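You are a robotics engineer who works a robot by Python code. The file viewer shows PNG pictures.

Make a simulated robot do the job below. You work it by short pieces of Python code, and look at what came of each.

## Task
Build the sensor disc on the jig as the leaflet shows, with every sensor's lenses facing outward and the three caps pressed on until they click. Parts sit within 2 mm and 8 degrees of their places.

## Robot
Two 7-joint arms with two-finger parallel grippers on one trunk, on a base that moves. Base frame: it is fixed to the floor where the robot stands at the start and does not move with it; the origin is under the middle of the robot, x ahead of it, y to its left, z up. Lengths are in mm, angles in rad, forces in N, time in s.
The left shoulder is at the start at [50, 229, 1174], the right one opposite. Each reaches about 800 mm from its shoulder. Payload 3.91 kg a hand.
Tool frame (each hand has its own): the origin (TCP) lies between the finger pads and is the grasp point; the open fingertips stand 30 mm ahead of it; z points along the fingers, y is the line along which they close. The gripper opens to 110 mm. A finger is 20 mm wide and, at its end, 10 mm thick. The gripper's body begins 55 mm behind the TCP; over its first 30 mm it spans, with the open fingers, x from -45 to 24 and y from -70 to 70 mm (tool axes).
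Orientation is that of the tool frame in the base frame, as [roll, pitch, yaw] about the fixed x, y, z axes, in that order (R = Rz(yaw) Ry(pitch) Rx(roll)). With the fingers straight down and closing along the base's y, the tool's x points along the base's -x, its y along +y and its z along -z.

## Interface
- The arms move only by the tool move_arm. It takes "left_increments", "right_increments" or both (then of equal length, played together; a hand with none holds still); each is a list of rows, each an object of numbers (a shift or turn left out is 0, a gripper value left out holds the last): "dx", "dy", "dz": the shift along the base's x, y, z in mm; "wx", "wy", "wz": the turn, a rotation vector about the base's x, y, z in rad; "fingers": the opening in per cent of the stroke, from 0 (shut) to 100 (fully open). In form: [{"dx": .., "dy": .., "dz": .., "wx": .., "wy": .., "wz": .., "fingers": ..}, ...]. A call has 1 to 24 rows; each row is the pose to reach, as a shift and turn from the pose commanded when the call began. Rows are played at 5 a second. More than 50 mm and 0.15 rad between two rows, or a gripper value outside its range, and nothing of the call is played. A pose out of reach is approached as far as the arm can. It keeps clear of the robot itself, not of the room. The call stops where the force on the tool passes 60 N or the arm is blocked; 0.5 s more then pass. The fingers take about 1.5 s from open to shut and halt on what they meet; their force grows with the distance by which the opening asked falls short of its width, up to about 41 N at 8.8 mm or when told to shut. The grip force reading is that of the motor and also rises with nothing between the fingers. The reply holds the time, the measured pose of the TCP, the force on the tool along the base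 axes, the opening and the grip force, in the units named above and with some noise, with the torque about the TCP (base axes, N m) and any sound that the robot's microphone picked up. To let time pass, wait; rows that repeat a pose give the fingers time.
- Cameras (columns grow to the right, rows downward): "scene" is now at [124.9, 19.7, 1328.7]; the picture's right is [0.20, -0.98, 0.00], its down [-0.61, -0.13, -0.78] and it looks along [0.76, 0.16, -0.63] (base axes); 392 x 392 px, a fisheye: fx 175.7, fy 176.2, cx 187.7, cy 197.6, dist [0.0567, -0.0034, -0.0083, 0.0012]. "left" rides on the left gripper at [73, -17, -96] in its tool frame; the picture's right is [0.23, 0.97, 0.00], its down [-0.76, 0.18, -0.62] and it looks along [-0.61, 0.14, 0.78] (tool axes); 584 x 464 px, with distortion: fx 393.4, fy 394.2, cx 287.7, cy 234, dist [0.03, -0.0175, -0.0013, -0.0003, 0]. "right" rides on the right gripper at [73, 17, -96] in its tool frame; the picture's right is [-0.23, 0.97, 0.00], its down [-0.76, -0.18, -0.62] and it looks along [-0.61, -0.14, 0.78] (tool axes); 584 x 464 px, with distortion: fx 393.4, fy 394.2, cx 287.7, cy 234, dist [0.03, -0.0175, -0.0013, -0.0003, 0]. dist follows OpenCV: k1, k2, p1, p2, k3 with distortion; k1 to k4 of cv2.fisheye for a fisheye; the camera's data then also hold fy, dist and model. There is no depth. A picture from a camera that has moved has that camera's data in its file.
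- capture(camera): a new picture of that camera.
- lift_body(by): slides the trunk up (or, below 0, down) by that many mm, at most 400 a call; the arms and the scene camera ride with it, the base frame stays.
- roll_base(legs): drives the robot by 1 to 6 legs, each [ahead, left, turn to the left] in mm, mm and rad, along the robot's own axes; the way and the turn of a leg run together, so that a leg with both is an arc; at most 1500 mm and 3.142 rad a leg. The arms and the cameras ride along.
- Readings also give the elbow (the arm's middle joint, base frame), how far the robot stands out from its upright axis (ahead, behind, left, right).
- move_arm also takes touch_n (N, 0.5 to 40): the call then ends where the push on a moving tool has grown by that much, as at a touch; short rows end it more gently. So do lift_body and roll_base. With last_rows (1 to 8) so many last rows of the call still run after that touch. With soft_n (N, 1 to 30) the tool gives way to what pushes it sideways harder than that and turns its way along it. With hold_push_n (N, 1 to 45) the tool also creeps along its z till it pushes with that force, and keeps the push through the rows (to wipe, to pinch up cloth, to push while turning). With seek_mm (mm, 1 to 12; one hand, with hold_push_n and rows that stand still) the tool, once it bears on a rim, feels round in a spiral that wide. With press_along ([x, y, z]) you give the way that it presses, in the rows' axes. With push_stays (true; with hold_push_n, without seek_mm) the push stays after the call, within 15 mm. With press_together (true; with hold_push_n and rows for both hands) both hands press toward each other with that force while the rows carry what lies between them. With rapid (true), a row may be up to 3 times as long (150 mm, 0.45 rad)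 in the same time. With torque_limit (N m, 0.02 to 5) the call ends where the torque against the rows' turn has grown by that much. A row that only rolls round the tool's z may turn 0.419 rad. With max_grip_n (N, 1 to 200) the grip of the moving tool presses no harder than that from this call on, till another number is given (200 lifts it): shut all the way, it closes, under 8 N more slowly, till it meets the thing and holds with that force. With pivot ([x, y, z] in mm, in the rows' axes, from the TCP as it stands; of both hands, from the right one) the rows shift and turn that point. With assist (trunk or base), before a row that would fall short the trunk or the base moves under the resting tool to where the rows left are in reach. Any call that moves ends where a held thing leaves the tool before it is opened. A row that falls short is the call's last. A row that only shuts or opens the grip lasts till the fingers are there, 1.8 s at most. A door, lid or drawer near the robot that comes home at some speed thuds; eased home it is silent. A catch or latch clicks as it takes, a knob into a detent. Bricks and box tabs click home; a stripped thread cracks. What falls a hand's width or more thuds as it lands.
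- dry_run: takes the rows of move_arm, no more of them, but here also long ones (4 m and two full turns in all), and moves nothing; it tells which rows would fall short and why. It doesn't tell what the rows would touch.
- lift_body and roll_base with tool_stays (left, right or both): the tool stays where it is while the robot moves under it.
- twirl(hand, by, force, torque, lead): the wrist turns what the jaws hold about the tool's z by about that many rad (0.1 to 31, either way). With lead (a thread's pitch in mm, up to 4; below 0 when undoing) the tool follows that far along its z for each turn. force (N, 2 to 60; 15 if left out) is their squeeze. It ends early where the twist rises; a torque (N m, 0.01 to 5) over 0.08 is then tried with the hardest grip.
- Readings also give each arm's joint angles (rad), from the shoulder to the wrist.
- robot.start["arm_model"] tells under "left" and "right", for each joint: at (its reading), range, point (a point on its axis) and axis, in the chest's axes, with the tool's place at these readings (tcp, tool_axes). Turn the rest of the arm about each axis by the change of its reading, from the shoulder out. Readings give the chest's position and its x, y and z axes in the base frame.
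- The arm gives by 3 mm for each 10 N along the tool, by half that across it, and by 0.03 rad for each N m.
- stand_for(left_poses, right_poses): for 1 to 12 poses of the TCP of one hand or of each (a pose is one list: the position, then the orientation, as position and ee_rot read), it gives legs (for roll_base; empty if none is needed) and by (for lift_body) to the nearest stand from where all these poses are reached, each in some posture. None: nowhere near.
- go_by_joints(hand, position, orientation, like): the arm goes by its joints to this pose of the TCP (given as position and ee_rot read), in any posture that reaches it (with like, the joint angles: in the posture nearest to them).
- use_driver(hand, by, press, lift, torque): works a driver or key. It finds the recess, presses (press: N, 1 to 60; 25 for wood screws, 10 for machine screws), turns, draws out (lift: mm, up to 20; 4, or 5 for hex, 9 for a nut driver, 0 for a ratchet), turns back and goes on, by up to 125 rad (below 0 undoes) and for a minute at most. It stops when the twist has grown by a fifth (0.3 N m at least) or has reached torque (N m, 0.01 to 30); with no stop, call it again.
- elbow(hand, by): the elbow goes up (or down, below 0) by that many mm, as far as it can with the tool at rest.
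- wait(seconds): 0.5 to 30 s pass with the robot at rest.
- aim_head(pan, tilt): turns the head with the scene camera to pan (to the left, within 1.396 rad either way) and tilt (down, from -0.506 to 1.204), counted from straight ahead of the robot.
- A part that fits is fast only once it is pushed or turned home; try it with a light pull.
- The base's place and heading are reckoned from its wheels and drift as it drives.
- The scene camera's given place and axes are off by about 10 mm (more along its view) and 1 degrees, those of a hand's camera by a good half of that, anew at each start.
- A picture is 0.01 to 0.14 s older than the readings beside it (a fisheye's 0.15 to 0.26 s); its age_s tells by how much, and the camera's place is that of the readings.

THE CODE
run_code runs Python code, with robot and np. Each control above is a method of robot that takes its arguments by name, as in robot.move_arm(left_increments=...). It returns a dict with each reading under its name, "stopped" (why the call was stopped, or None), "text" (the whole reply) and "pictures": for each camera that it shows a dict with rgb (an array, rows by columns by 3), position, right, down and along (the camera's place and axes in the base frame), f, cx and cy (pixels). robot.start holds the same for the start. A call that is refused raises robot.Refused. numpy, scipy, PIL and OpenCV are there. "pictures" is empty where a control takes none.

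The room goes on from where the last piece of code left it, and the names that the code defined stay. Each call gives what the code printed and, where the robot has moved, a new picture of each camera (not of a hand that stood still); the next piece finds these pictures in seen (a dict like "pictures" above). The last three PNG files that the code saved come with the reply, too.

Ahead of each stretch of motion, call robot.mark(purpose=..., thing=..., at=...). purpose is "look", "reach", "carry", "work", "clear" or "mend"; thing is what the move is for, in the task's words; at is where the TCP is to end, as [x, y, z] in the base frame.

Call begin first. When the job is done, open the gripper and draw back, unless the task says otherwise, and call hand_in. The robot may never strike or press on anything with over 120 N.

Request:
begin()

```text
The code runs in /workdir/runs/start0.
t: 0.0
left_position: [384.5, 158.9, 1150.8]
left_ee_rot: [3.141, 0.003, -3.141]
left_contact_force: [0.6, 0.2, 0.1]
left_torque: [0.02, -0.01, -0.02]
left_grip_width: 110.1
left_grip_force: 0.0
left_joint angles: [1.897, 0.747, -1.407, 1.927, -1.201, 1.838, -1.89]
left_elbow: [279.2, 424.1, 1253.3]
right_position: [310.1, -168.4, 1211.9]
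right_ee_rot: [3.14, -0.003, 3.141]
right_contact_force: [0.5, 0.7, 1.0]
right_torque: [-0.01, 0.0, 0.0]
right_grip_width: 110.0
right_grip_force: 0.0
right_joint angles: [1.932, 0.773, -1.145, 2.047, -0.976, 2.011, -1.67]
right_elbow: [267.3, -430.8, 1264.9]
trunk travel left (down, up): [-394.0, 109.0]
robot x, y, heading: [2.1, 2.0, 0.002]
stands out: [430.0, 295.0, 488.0, 500.0]
chest position: [-0.7, 0.2, 1174.0]
chest axes: [[1.0, 0.0, 0.0], [0.0, 1.0, 0.0], [0.0, 0.0, 1.0]]
head pan, tilt: [0.202, 0.675]
at 0 s; pictures: scene, right, left
```

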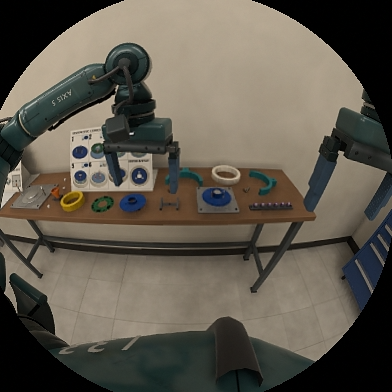

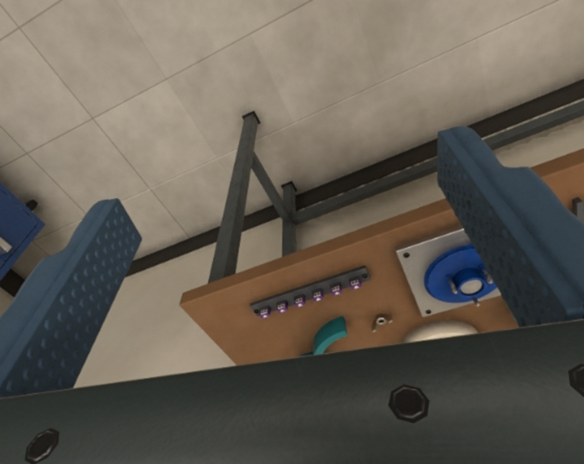

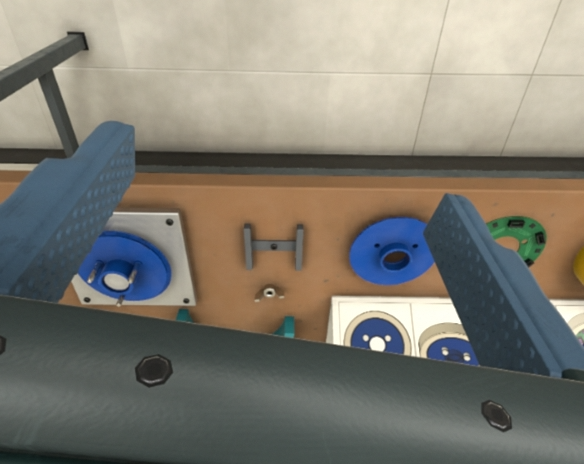

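```python
from PIL import Image
import cv2, os
print(os.getcwd())
print(robot.start.keys())
for k,v in robot.start['pictures'].items():
    print(k,{a:(b if a!='rgb' else b.shape) for a,b in v.items()})
print(robot.start['arm_model'])
def save(p,name,box=None,s=3):
    im=Image.fromarray(p['rgb'] if isinstance(p,dict) else p)
    if box: im=im.crop(box)
    im=im.resize((int(im.width*s),int(im.height*s)),Image.LANCZOS)
    im.save(name)
P0=robot.start['pictures']
save(P0['scene'],'a.png',(0,100,330,260),5)
save(P0['left'],'b.png',None,2.5)
save(P0['right'],'c.png',(170,200,584,380),4)
```

```text
/workdir/runs/start0
dict_keys(['stopped', 'text', 't', 'left_position', 'left_ee_rot', 'left_contact_force', 'left_torque', 'left_grip_width', 'left_grip_force', 'left_joint angles', 'left_elbow', 'right_position', 'right_ee_rot', 'right_contact_force', 'right_torque', 'right_grip_width', 'right_grip_force', 'right_joint angles', 'right_elbow', 'trunk travel left (down, up)', 'robot x, y, heading', 'stands out', 'chest position', 'chest axes', 'head pan, tilt', 'pictures', 'arm_model'])
scene {'position': array([ 124.9,   19.7, 1328.7]), 'right': array([ 0.2015, -0.9795,  0.    ]), 'down': array([-0.6128, -0.1261, -0.7801]), 'along': array([ 0.7641,  0.1572, -0.6256]), 'f': 175.7, 'cx': 187.7, 'cy': 197.6, 'fy': 176.2, 'dist': array([ 0.0567, -0.0034, -0.0083,  0.0012]), 'model': 'fisheye', 'age_s': 0.196, 'rgb': (392, 392, 3)}
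right {'position': array([ 238.4, -150.7, 1308. ]), 'right': array([2.255e-01, 9.743e-01, 2.000e-04]), 'down': array([ 0.7632, -0.1768,  0.6216]), 'along': array([ 0.6056, -0.14  , -0.7834]), 'f': 393.4, 'cx': 287.7, 'cy': 234.0, 'fy': 394.2, 'dist': array([ 0.03  , -0.0175, -0.0013, -0.0003,  0.    ]), 'model': 'radial', 'age_s': 0.051, 'rgb': (464, 584, 3)}
left {'position': array([ 312.8,  140.7, 1245.3]), 'right': array([-2.282e-01,  9.736e-01, -3.000e-04]), 'down': array([0.7606, 0.1785, 0.6242]), 'along': array([ 0.6077,  0.1423, -0.7812]), 'f': 393.4, 'cx': 287.7, 'cy': 234.0, 'fy': 394.2, 'dist': array([ 0.03  , -0.0175, -0.0013, -0.0003,  0.    ]), 'model': 'radial', 'age_s': 0.042, 'rgb': (464, 584, 3)}
{'left': {'at': [1.89717, 0.7477, -1.40621, 1.92772, -1.20114, 1.83783, -1.89037], 'range': [[-1.15192, 2.96706], [-0.40143, 2.56563], [-2.56563, 2.56563], [0.03491, 2.51327], [-2.86234, 2.86234], [-2.00713, 2.00713], [-3.00197, 3.00197]], 'point': [[50.0, 164.6, 0.0], [50.0, 229.0, 0.0], [114.6, 292.2, 21.9], [277.0, 425.3, 80.3], [323.2, 345.1, 112.7], [385.1, 158.4, 166.7], [385.2, 158.4, 111.7]], 'axis': [[0.0, -1.0, 0.0], [-0.3207, 0.0, 0.9472], [-0.6946, -0.6799, -0.2352], [0.4219, -0.1201, -0.8987], [-0.3034, 0.9153, -0.2648], [0.9491, 0.315, 0.0014], [-0.0016, 0.0004, 1.0]], 'slides': [False, False, False, False, False, False, False], 'tcp': [385.4, 158.3, -23.3], 'tool_axes': [[-1.0, -0.0008, -0.0016], [-0.0008, 1.0, -0.0004], [0.0016, -0.0004, -1.0]]}, 'right': {'at': [1.93173, 0.77283, -1.14494, 2.04797, -0.97634, 2.00992, -1.67028], 'range': [[-1.15192, 2.96706], [-0.40143, 2.56563], [-2.56563, 2.56563], [0.03491, 2.51327], [-2.86234, 2.86234], [-2.00713, 2.00713], [-3.00197, 3.00197]], 'point': [[50.0, -164.6, 0.0], [50.0, -229.0, 0.0], [112.3, -293.9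, 23.5], [266.6, -432.4, 90.6], [291.4, -352.4, 141.6], [310.0, -168.8, 228.7], [309.9, -168.7, 173.7]], 'axis': [[0.0, -1.0, 0.0], [0.3531, 0.0, -0.9356], [0.6699, -0.6981, 0.2528], [-0.5913, -0.2958, 0.7502], [0.0912, 0.8998, 0.4266], [-0.995, 0.1001, 0.0016], [-0.0015, 0.0017, -1.0]], 'slides': [False, False, False, False, False, False, False], 'tcp': [309.7, -168.5, 38.7], 'tool_axes': [[-1.0, 0.0007, 0.0015], [0.0007, 1.0, 0.0017], [-0.0015, 0.0017, -1.0]]}}
at 0 s; pictures: a.png, b.png, c.png
```

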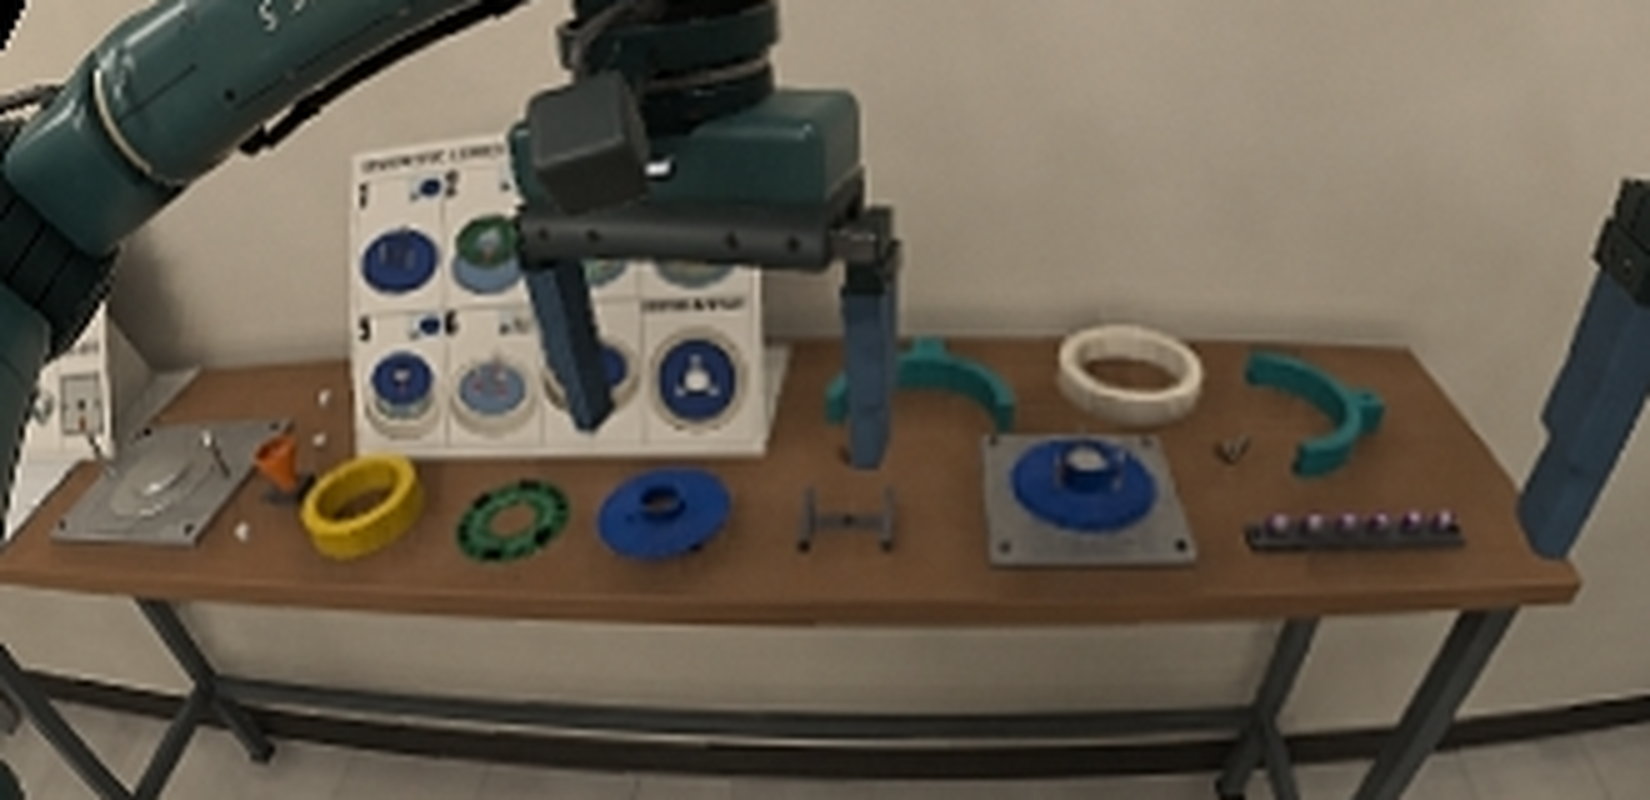

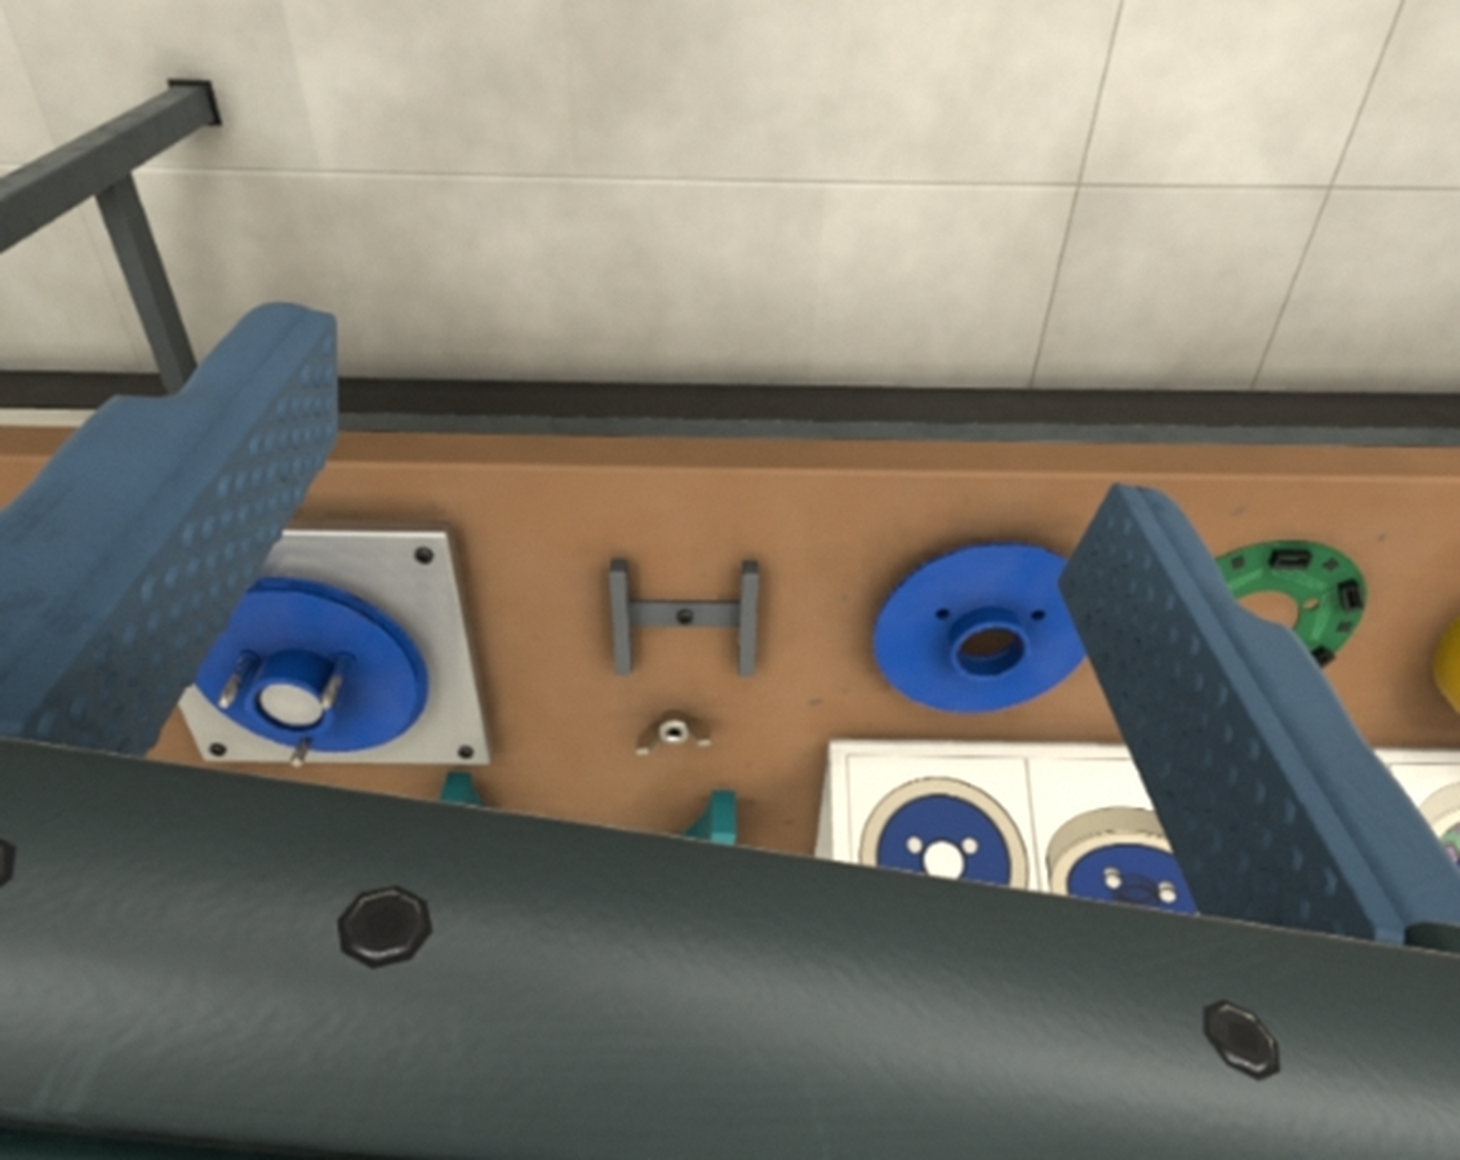

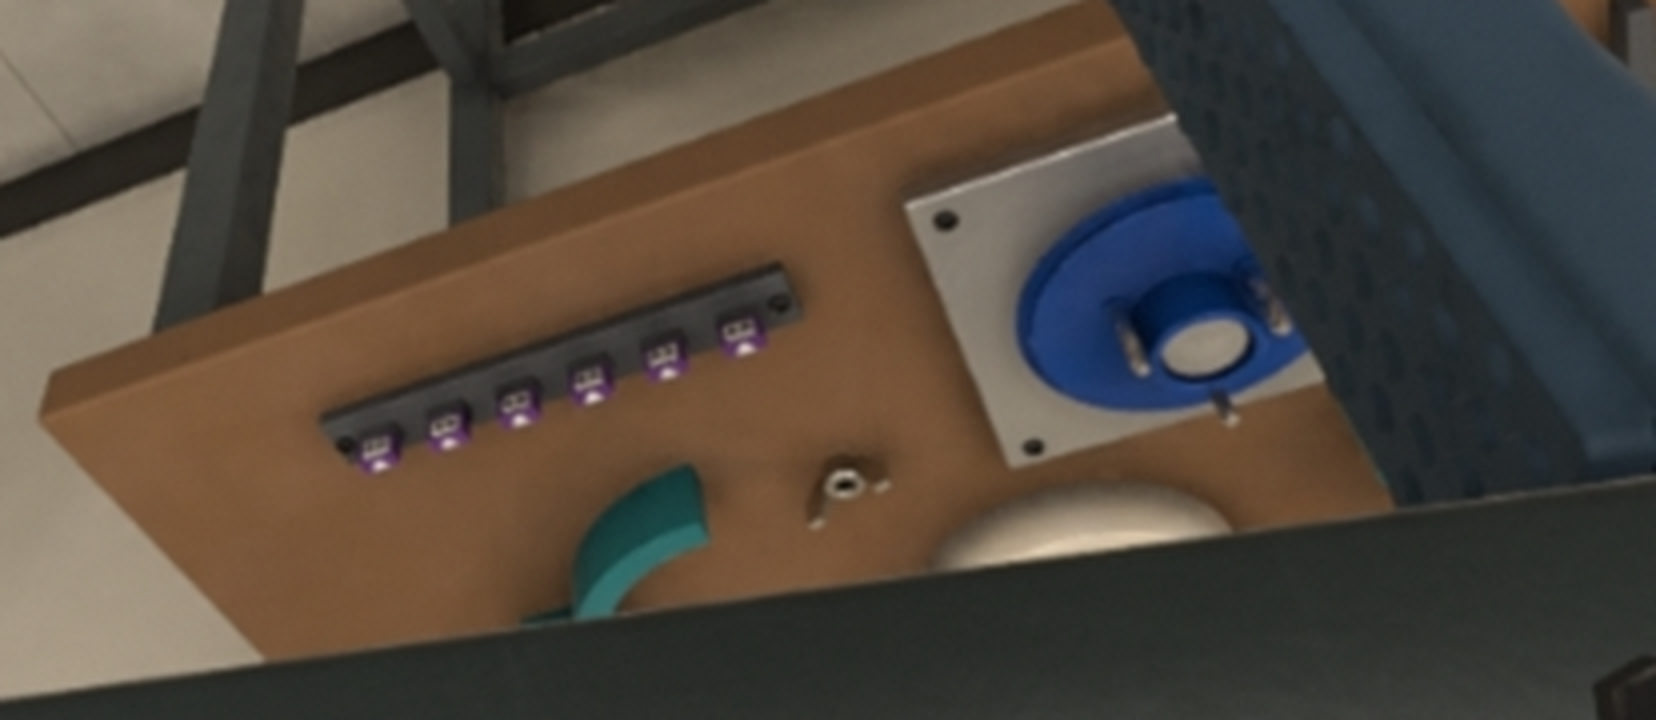

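```python
from scipy.spatial.transform import Rotation as Rot
def Kof(p): return np.array([[p['f'],0,p['cx']],[0,p.get('fy',p['f']),p['cy']],[0,0,1.]])
def Rcam(p): 
    M=np.array([p['right'],p['down'],p['along']],float).T
    U,_,Vt=np.linalg.svd(M); return U@Vt
def rays(p,uv):
    uv=np.array(uv,float).reshape(-1,1,2)
    if p.get('model')=='fisheye': n=cv2.fisheye.undistortPoints(uv,Kof(p),np.array(p['dist'],float))
    else: n=cv2.undistortPoints(uv,Kof(p),np.array(p['dist'],float))
    n=n.reshape(-1,2); d=np.c_[n,np.ones(len(n))]@Rcam(p).T
    return d/np.linalg.norm(d,axis=1,keepdims=True)
def onz(p,uv,z):
    d=rays(p,uv); o=np.array(p['position'],float)
    r=o+d*((z-o[2])/d[:,2])[:,None]
    return r[0] if np.ndim(uv)==1 else r
def proj(p,X):
    X=np.array(X,float); one=X.ndim==1
    c=(X.reshape(-1,3)-p['position'])@Rcam(p)
    if p.get('model')=='fisheye': uv,_=cv2.fisheye.projectPoints(c.reshape(-1,1,3),np.zeros(3),np.zeros(3),Kof(p),np.array(p['dist'],float))
    else: uv,_=cv2.projectPoints(c.reshape(-1,1,3),np.zeros(3),np.zeros(3),Kof(p),np.array(p['dist'],float))
    uv=uv.reshape(-1,2); return uv[0] if one else uv
def tri(obs):
    A=np.zeros((3,3));b=np.zeros(3)
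    L=[]
    for p,uv in obs:
        d=rays(p,uv)[0];o=np.array(p['position'],float);M=np.eye(3)-np.outer(d,d);A+=M;b+=M@o;L.append((M,o))
    X=np.linalg.solve(A,b)
    return X,[round(float(np.linalg.norm(M@(X-o))),1) for M,o in L]
np.set_printoptions(precision=2,suppress=True,linewidth=150)
S,L,R=P0['scene'],P0['left'],P0['right']
def s5(x,y): return (x/5-.4,y/5+100-.4)
def l25(x,y): return (x/2.5-.3,y/2.5-.3)
def r4(x,y): return (x/4+170-.4,y/4+200-.4)
print('jig FL bolt',tri([(S,s5(1005,546)),(L,l25(423,554))]))
print('jig BL bolt',tri([(S,s5(994,441)),(L,l25(465,751))]))
print('jig BR bolt',tri([(S,s5(1148,441)),(L,l25(217,749)),(R,r4(1033,447))]))
print('jig BR bolt LR',tri([(L,l25(217,749)),(R,r4(1033,447))]))
print('jig FR bolt',tri([(S,s5(1181,546)),(R,r4(945,220))]))
print('jig top',tri([(S,s5(1088,458)),(L,l25(290,705)),(R,r4(1205,347))]))
print('H',tri([(S,s5(848,520)),(L,l25(685,617))]))
print('disc2',tri([(S,s5(661,497)),(L,l25(989,647))]))
print('nut',tri([(S,s5(1230,455)),(R,r4(843,485))]))
```

```text
jig FL bolt (array([603.19,  70.39, 890.49]), [1.5, 1.5])
jig BL bolt (array([728.51,  98.36, 893.18]), [1.8, 1.8])
jig BR bolt (array([784.7 , -37.26, 873.14]), [2.7, 3.8, 2.0])
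jig BR bolt LR (array([785.14, -38.22, 871.39]), [2.6, 2.6])
jig FR bolt (array([659.89, -66.25, 864.73]), [0.4, 0.4])
jig top (array([702.04,  15.33, 905.89]), [2.8, 3.4, 1.6])
H (array([615.88, 194.21, 884.9 ]), [0.2, 0.2])
disc2 (array([566.33, 321.69, 926.81]), [1.4, 1.4])
nut (array([ 813.85, -116.4 ,  854.76]), [2.5, 2.5])
at 0 s; pictures: none, as the robot has not moved
```

```python
for z in (850,860,870):
    print(z)
    e=onz(L,[l25(340,463),l25(1100,474),l25(1450,478)],z); print('edge L',e, np.arctan2(*(e[-1]-e[0])[[0,1]]))
    e=onz(R,[r4(42,414),r4(1130,35)],z); print('edge R',e, np.arctan2(*(e[-1]-e[0])[[0,1]]))
    e=onz(S,[s5(1578,578),s5(800,602),s5(0,562)],z); print('edge S',e, np.arctan2(*(e[-1]-e[0])[[0,1]]))
z=862
for n,uv in dict(cap1=(325,397),cap2=(320,440),cap3=(241,531),funnel=(283,490),yellow=(362,510),pcb=(512,521),disc2=(665,520),H=(848,520),jig=(1086,495),white=(1130,380),rackL=(1250,540),rackR=(1462,538),leafL=(358,457),leafR=(766,455),backR=(1410,348),backL=(200,370),jig2=(150,485)).items():
    print(n,onz(S,s5(*uv),z))
def ortho(p,z,x0,x1,y0,y1,res=1.0):
    xs=np.arange(x1,x0,-res); ys=np.arange(y1,y0,-res)
    X,Y=np.meshgrid(xs,ys,indexing='ij')
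    uv=proj(p,np.c_[X.ravel(),Y.ravel(),np.full(X.size,z)]).astype(np.float32)
    return cv2.remap(p['rgb'],uv[:,0].reshape(X.shape),uv[:,1].reshape(X.shape),cv2.INTER_CUBIC)
def avg(cam,n=6):
    ps=[robot.capture(camera=cam)['pictures'][cam] for i in range(n)]
    p=dict(ps[-1]); p['rgb']=np.clip(np.mean([q['rgb'].astype(float) for q in ps],0)+.5,0,255).astype(np.uint8)
    for k in ('position','right','down','along'): p[k]=np.mean([q[k] for q in ps],0)
    return p
S1=avg('scene',8)
Image.fromarray(ortho(S1,862,300,1150,-450,1250,1)).save('a.png')
save(S1,'b.png',(0,110,170,230),8)
```

```text
850
edge L [[589.75  23.69 850.  ]
 [514.35 371.24 850.  ]
 [479.79 531.1  850.  ]] -0.21340817678471716
edge R [[ 698.39 -447.12  850.  ]
 [ 600.03    3.21  850.  ]] -0.2150321161709805
edge S [[ 701.57 -445.39  850.  ]
 [ 555.28  217.17  850.  ]
 [ 360.88 1177.07  850.  ]] -0.2069730381405793
860
edge L [[582.75  26.65 860.  ]
 [509.25 365.41 860.  ]
 [475.57 521.22 860.  ]] -0.2134081767847172
edge R [[ 688.34 -440.65  860.  ]
 [ 592.13   -0.15  860.  ]] -0.21503211617098034
edge S [[ 689.52 -435.68  860.  ]
 [ 546.29  213.04  860.  ]
 [ 355.95 1152.9   860.  ]] -0.20697303814057927
870
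edge L [[575.74  29.61 870.  ]
 [504.15 359.57 870.  ]
 [471.34 511.35 870.  ]] -0.21340817678471719
edge R [[ 678.3  -434.18  870.  ]
 [ 584.24   -3.51  870.  ]] -0.21503211617098045
edge S [[ 677.48 -425.96  870.  ]
 [ 537.3   208.92  870.  ]
 [ 351.02 1128.72  870.  ]] -0.20697303814057927
cap1 [719.66 877.83 862.  ]
cap2 [644.14 810.86 862.  ]
cap3 [495.93 789.26 862.  ]
funnel [560.89 788.31 862.  ]
yellow [556.24 662.53 862.  ]
pcb [577.77 493.14 862.  ]
disc2 [609.26 354.7  862.  ]
H [641.4  203.13 862.  ]
jig [713.18  14.52 862.  ]
white [910.42 -17.33 862.  ]
rackL [ 682.04 -124.84  862.  ]
rackR [ 721.37 -324.83  862.  ]
leafL [627.36 732.9  862.  ]
leafR [712.51 301.68 862.  ]
backR [1072.5  -357.58  862.  ]
backL [ 747.22 1185.54  862.  ]
jig2 [ 524.81 1008.06  862.  ]
at 0 s; pictures: a.png, b.png
```

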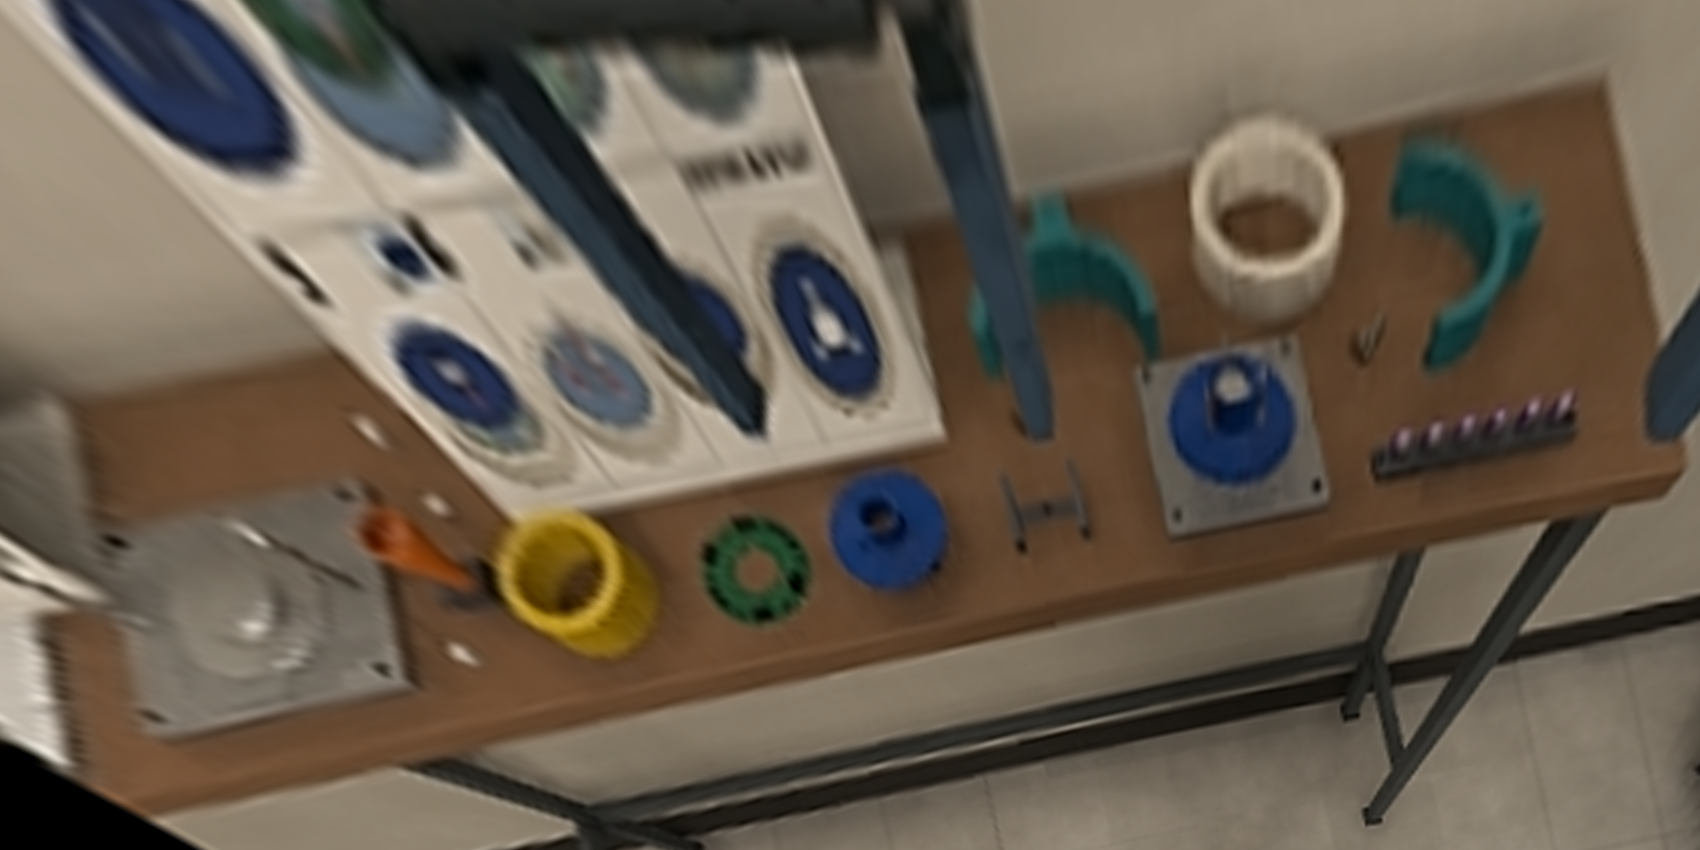

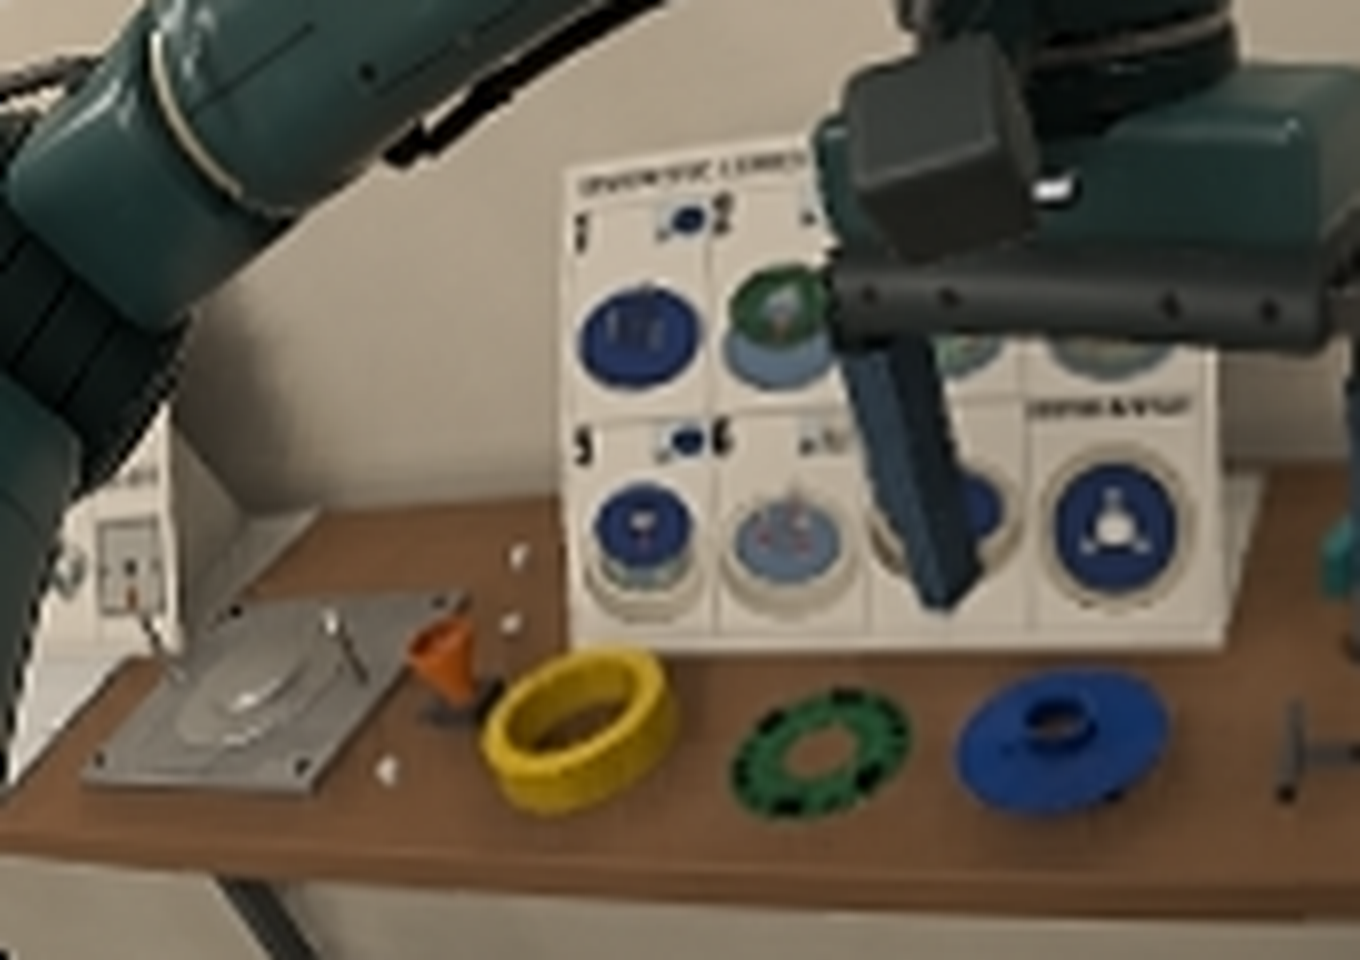

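```python
TH=0.2135
U=np.array([np.cos(TH),np.sin(TH),0]);V=np.array([-np.sin(TH),np.cos(TH),0]);Z=np.array([0,0,1.])
def W(u,v,z): return U*u+V*v+Z*z
def B(X): 
    X=np.array(X,float); return np.stack([X@U,X@V,X@Z],-1)
Rdown=np.diag([-1.,1,-1])
def Rz(a): return Rot.from_rotvec([0,0,a]).as_matrix()
def Ry(a): return Rot.from_rotvec([0,a,0]).as_matrix()
def Rx(a): return Rot.from_rotvec([a,0,0]).as_matrix()
def RT(yaw=0,tilt=0,side=0): # yaw against bench, tilt>0: fingers point forward
    return Rz(TH+yaw)@Ry(-tilt)@Rx(side)@Rdown
def rpy(Rm): return Rot.from_matrix(Rm).as_euler('xyz')
def pose(X,Rm): return [float(a) for a in list(X)+list(rpy(Rm))]
r=robot.stand_for(left_poses=[pose(W(669,360,900),RT()),pose(W(700,-137,930),RT())],right_poses=[pose(W(870,-210,910),RT()),pose(W(640,-460,900),RT()),pose(W(700,-137,930),RT())])
print(r)
r=robot.stand_for(right_poses=[pose(W(1100,-210,910),RT())])
print(r)
r=robot.capture(camera='left'); print(r.keys()); print(r['text'])
```

```text
{'stopped': None, 'text': 'legs: [[375.0, 75.0, 0.0]]\nby: 0.0', 'legs': [[375.0, 75.0, 0.0]], 'by': 0.0, 'pictures': {}}
{'stopped': None, 'text': 'legs: [[450.0, -150.0, 0.0], [0.0, 0.0, 1.571]]\nby: -200.0', 'legs': [[450.0, -150.0, 0.0], [0.0, 0.0, 1.571]], 'by': -200.0, 'pictures': {}}
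dict_keys(['stopped', 'text', 'taken', 'pictures'])
taken
at 0 s; pictures: scene
```

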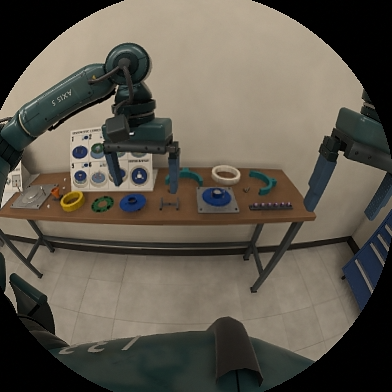

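```python
from scipy.optimize import least_squares
AM=robot.start['arm_model']
def fk(hand,q,allp=False):
    m=AM[hand]; Rm=np.eye(3); t=np.zeros(3); pts=[]
    for i in range(7):
        a=np.array(m['axis'][i]);a=a/np.linalg.norm(a);p=np.array(m['point'][i])
        pts.append(Rm@p+t)
        Ri=cv2.Rodrigues(a*(q[i]-m['at'][i]))[0]
        t=t+Rm@(p-Ri@p); Rm=Rm@Ri
    X=Rm@np.array(m['tcp'])+t; Rt=Rm@np.array(m['tool_axes']).T
    return (X,Rt,pts) if allp else (X,Rt)
def ik(hand,X,Rm,chest,head,q0=None):
    m=AM[hand]; rg=np.array(m['range']); Rc=Rz(head)
    Xc=Rc.T@(np.array(X)-chest); Rt=Rc.T@Rm
    q0=np.array(m['at'] if q0 is None else q0); mid=rg.mean(1); half=(rg[:,1]-rg[:,0])/2
    def f(q):
        x,r=fk(hand,q)
        return np.r_[x-Xc,300*cv2.Rodrigues(r@Rt.T)[0].ravel(),2*((q-mid)/half)**4]
    s=least_squares(f,np.clip(q0,rg[:,0]+.01,rg[:,1]-.01),bounds=(rg[:,0],rg[:,1]),max_nfev=80)
    return s.x,float(np.linalg.norm(s.fun[:6]))
for (u,v,zc) in [(300,-30,1174),(320,-30,1174),(320,-30,1270)]:
    print(u,v,zc)
    for h,n,X in [('left','pcb',W(669,360,890)),('left','jig',W(700,-137,930)),('left','cap3',W(652,666,890)),('right','white',W(870,-210,900)),('right','rack',W(640,-280,900)),('right','rack',W(640,-460,900)),('right','jig',W(700,-137,930))]:
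        q,e=ik(h,X,RT(),W(u,v,zc),TH); print(h,n,q,round(e,1), fk(h,q,True)[2][3])
```

```text
300 -30 1174
left pcb [ 1.19  1.42 -1.47  1.97 -1.73  1.34 -2.57] 0.0 [113.76 532.17 -23.13]
left jig [ 1.56 -0.07 -1.74  1.42 -1.55  1.41 -1.65] 0.0 [357.72 186.65  -5.1 ]
left cap3 [-0.34  1.75 -0.22  1.47 -1.57  0.98 -3.  ] 102.1 [ 85.95 534.62  42.63]
right white [ 1.48  0.48 -1.71  1.18 -1.58  1.38 -2.44] 0.0 [ 332.46 -355.41  -27.1 ]
right rack [ 1.37  1.16 -1.66  2.24 -1.81  1.41 -2.04] 0.0 [ 189.7  -504.81  -30.1 ]
right rack [ 0.67  1.56 -0.95  2.   -1.7   1.32 -2.69] 0.0 [  70.45 -538.88   -7.04]
right jig [ 1.6   0.61 -1.78  1.95 -1.62  1.38 -1.79] 0.0 [ 315.71 -389.87    3.49]
320 -30 1174
left pcb [ 1.09  1.47 -1.39  2.04 -1.75  1.33 -2.55] 0.0 [ 96.54 535.5  -20.  ]
left jig [ 1.57 -0.07 -1.74  1.5  -1.56  1.4  -1.58] 0.0 [358.   188.53  -3.13]
left cap3 [-0.13  1.77 -0.47  1.52 -1.57  0.95 -3.  ] 101.0 [ 74.67 534.59  50.14]
right white [ 1.49  0.54 -1.71  1.3  -1.59  1.37 -2.37] 0.0 [ 325.21 -370.86  -25.05]
right rack [ 1.34  1.2  -1.65  2.31 -1.83  1.41 -2.  ] 0.0 [ 178.43 -510.07  -31.64]
right rack [ 0.28  1.67 -0.63  2.07 -1.66  1.22 -2.67] 0.0 [  60.42 -538.68   22.01]
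right jig [ 1.59  0.63 -1.77  2.03 -1.64  1.39 -1.73] 0.0 [ 312.59 -394.95    0.46]
320 -30 1270
left pcb [ 0.97  1.35 -1.53  1.89 -1.89  1.1  -2.53] 0.0 [121.93 527.28 -48.65]
left jig [ 1.3  -0.08 -1.75  1.39 -1.81  1.37 -1.62] 0.0 [345.16 184.77 -86.23]
left cap3 [ 1.81  1.45 -2.57  1.36 -1.65  0.79 -3.  ] 95.7 [ 99.54 535.64  -4.93]
right white [ 1.29  0.47 -1.69  1.15 -1.71  1.25 -2.42] 0.0 [ 323.44 -351.63  -81.78]
right rack [ 1.03  1.11 -1.63  2.15 -2.08  1.26 -2.02] 0.0 [ 182.58 -498.2   -80.31]
right rack [ 0.78  1.49 -1.35  1.92 -1.85  1.06 -2.64] 0.0 [  83.49 -536.57  -27.87]
right jig [ 1.32  0.6  -1.77  1.92 -1.9   1.33 -1.76] 0.0 [ 307.33 -387.88  -70.94]
at 0 s; pictures: none, as the robot has not moved
```

```python
robot.mark(purpose="reach",thing="stand at the bench before the jig and the circuit board",at=[float(a) for a in W(695,126,1150)])
ST=robot.roll_base(legs=[[312,0,TH]])
print(ST['text'])
S2=avg('scene',8)
save(S2,'a.png',(40,100,392,300),4.5)
```

```text
t: 2.2
left_position: [656.0, 263.4, 1150.1]
left_ee_rot: [-3.142, 0.001, -2.94]
left_contact_force: [0.1, 0.0, 0.2]
left_torque: [0.04, -0.04, -0.04]
left_grip_width: 110.1
left_grip_force: 0.0
left_joint angles: [1.897, 0.747, -1.407, 1.927, -1.201, 1.838, -1.89]
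left_elbow: [495.3, 502.7, 1254.7]
right_position: [647.5, -72.3, 1212.8]
right_ee_rot: [3.141, -0.002, -2.938]
right_contact_force: [0.3, -0.2, -0.3]
right_torque: [-0.01, 0.02, -0.02]
right_grip_width: 110.0
right_grip_force: 0.0
right_joint angles: [1.932, 0.773, -1.145, 2.047, -0.976, 2.011, -1.67]
right_elbow: [658.5, -341.4, 1264.8]
trunk travel left (down, up): [-394.0, 109.0]
robot x, y, heading: [311.2, 28.4, 0.199]
stands out: [430.0, 295.0, 488.0, 501.0]
chest position: [310.3, 31.2, 1173.2]
chest axes: [[0.9796, 0.201, 0.0007], [-0.201, 0.9796, 0.0002], [-0.0007, -0.0003, 1.0]]
head pan, tilt: [0.202, 0.675]
at 2 s; pictures: scene, right, left, a.png
```

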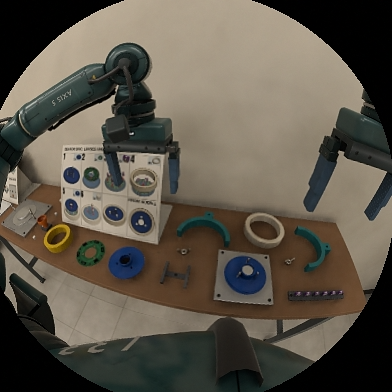

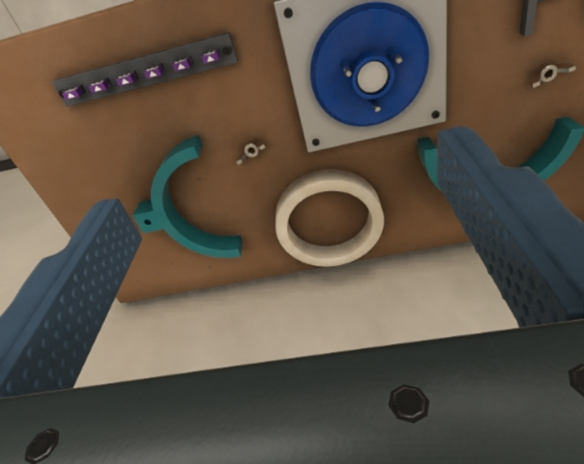

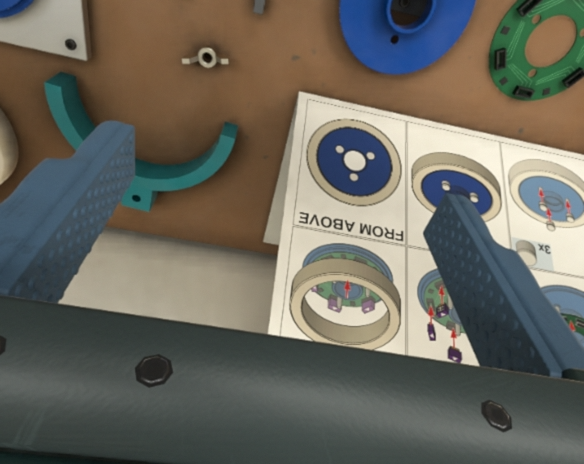

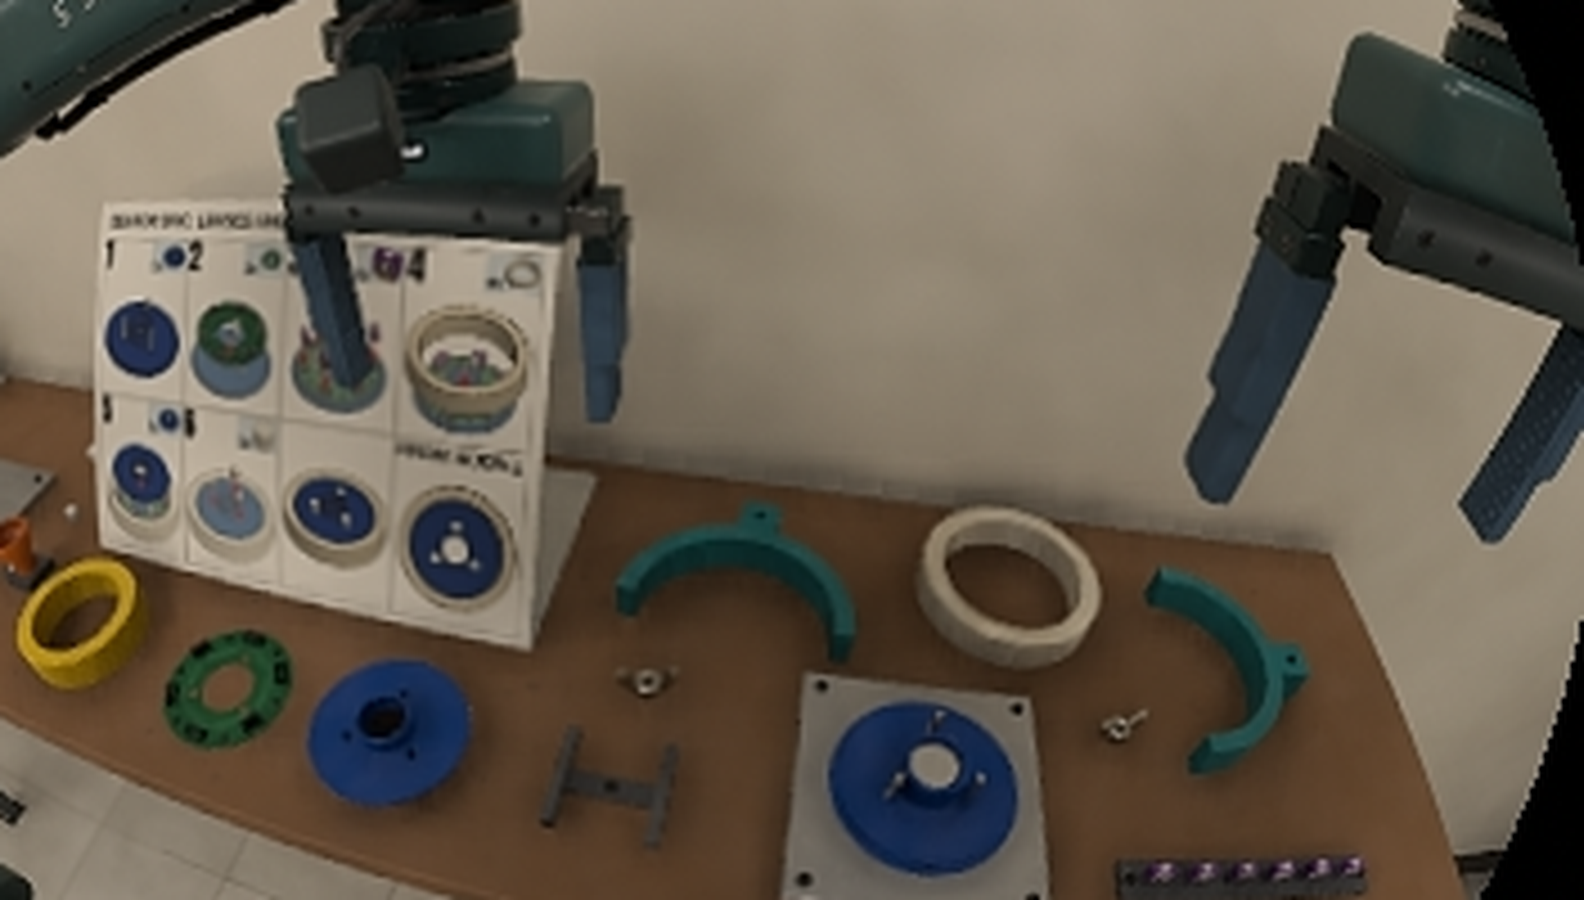

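```python
L2=avg('left',8);R2=avg('right',8)
def save180(p,name,box=None,s=3):
    im=Image.fromarray(p['rgb'])
    if box: im=im.crop(box)
    im.resize((int(im.width*s),int(im.height*s)),Image.LANCZOS).rotate(180).save(name)
save180(L2,'a.png',(260,80,584,380),4.5)
save(R2,'b.png',(250,0,470,280),5)
save(L2,'c.png',(330,0,584,110),6)
print(L2['position'],R2['position'])
```

```text
[ 588.8  231.1 1246.8] [ 573.1  -69.4 1309. ]
at 2 s; pictures: a.png, b.png, c.png
```

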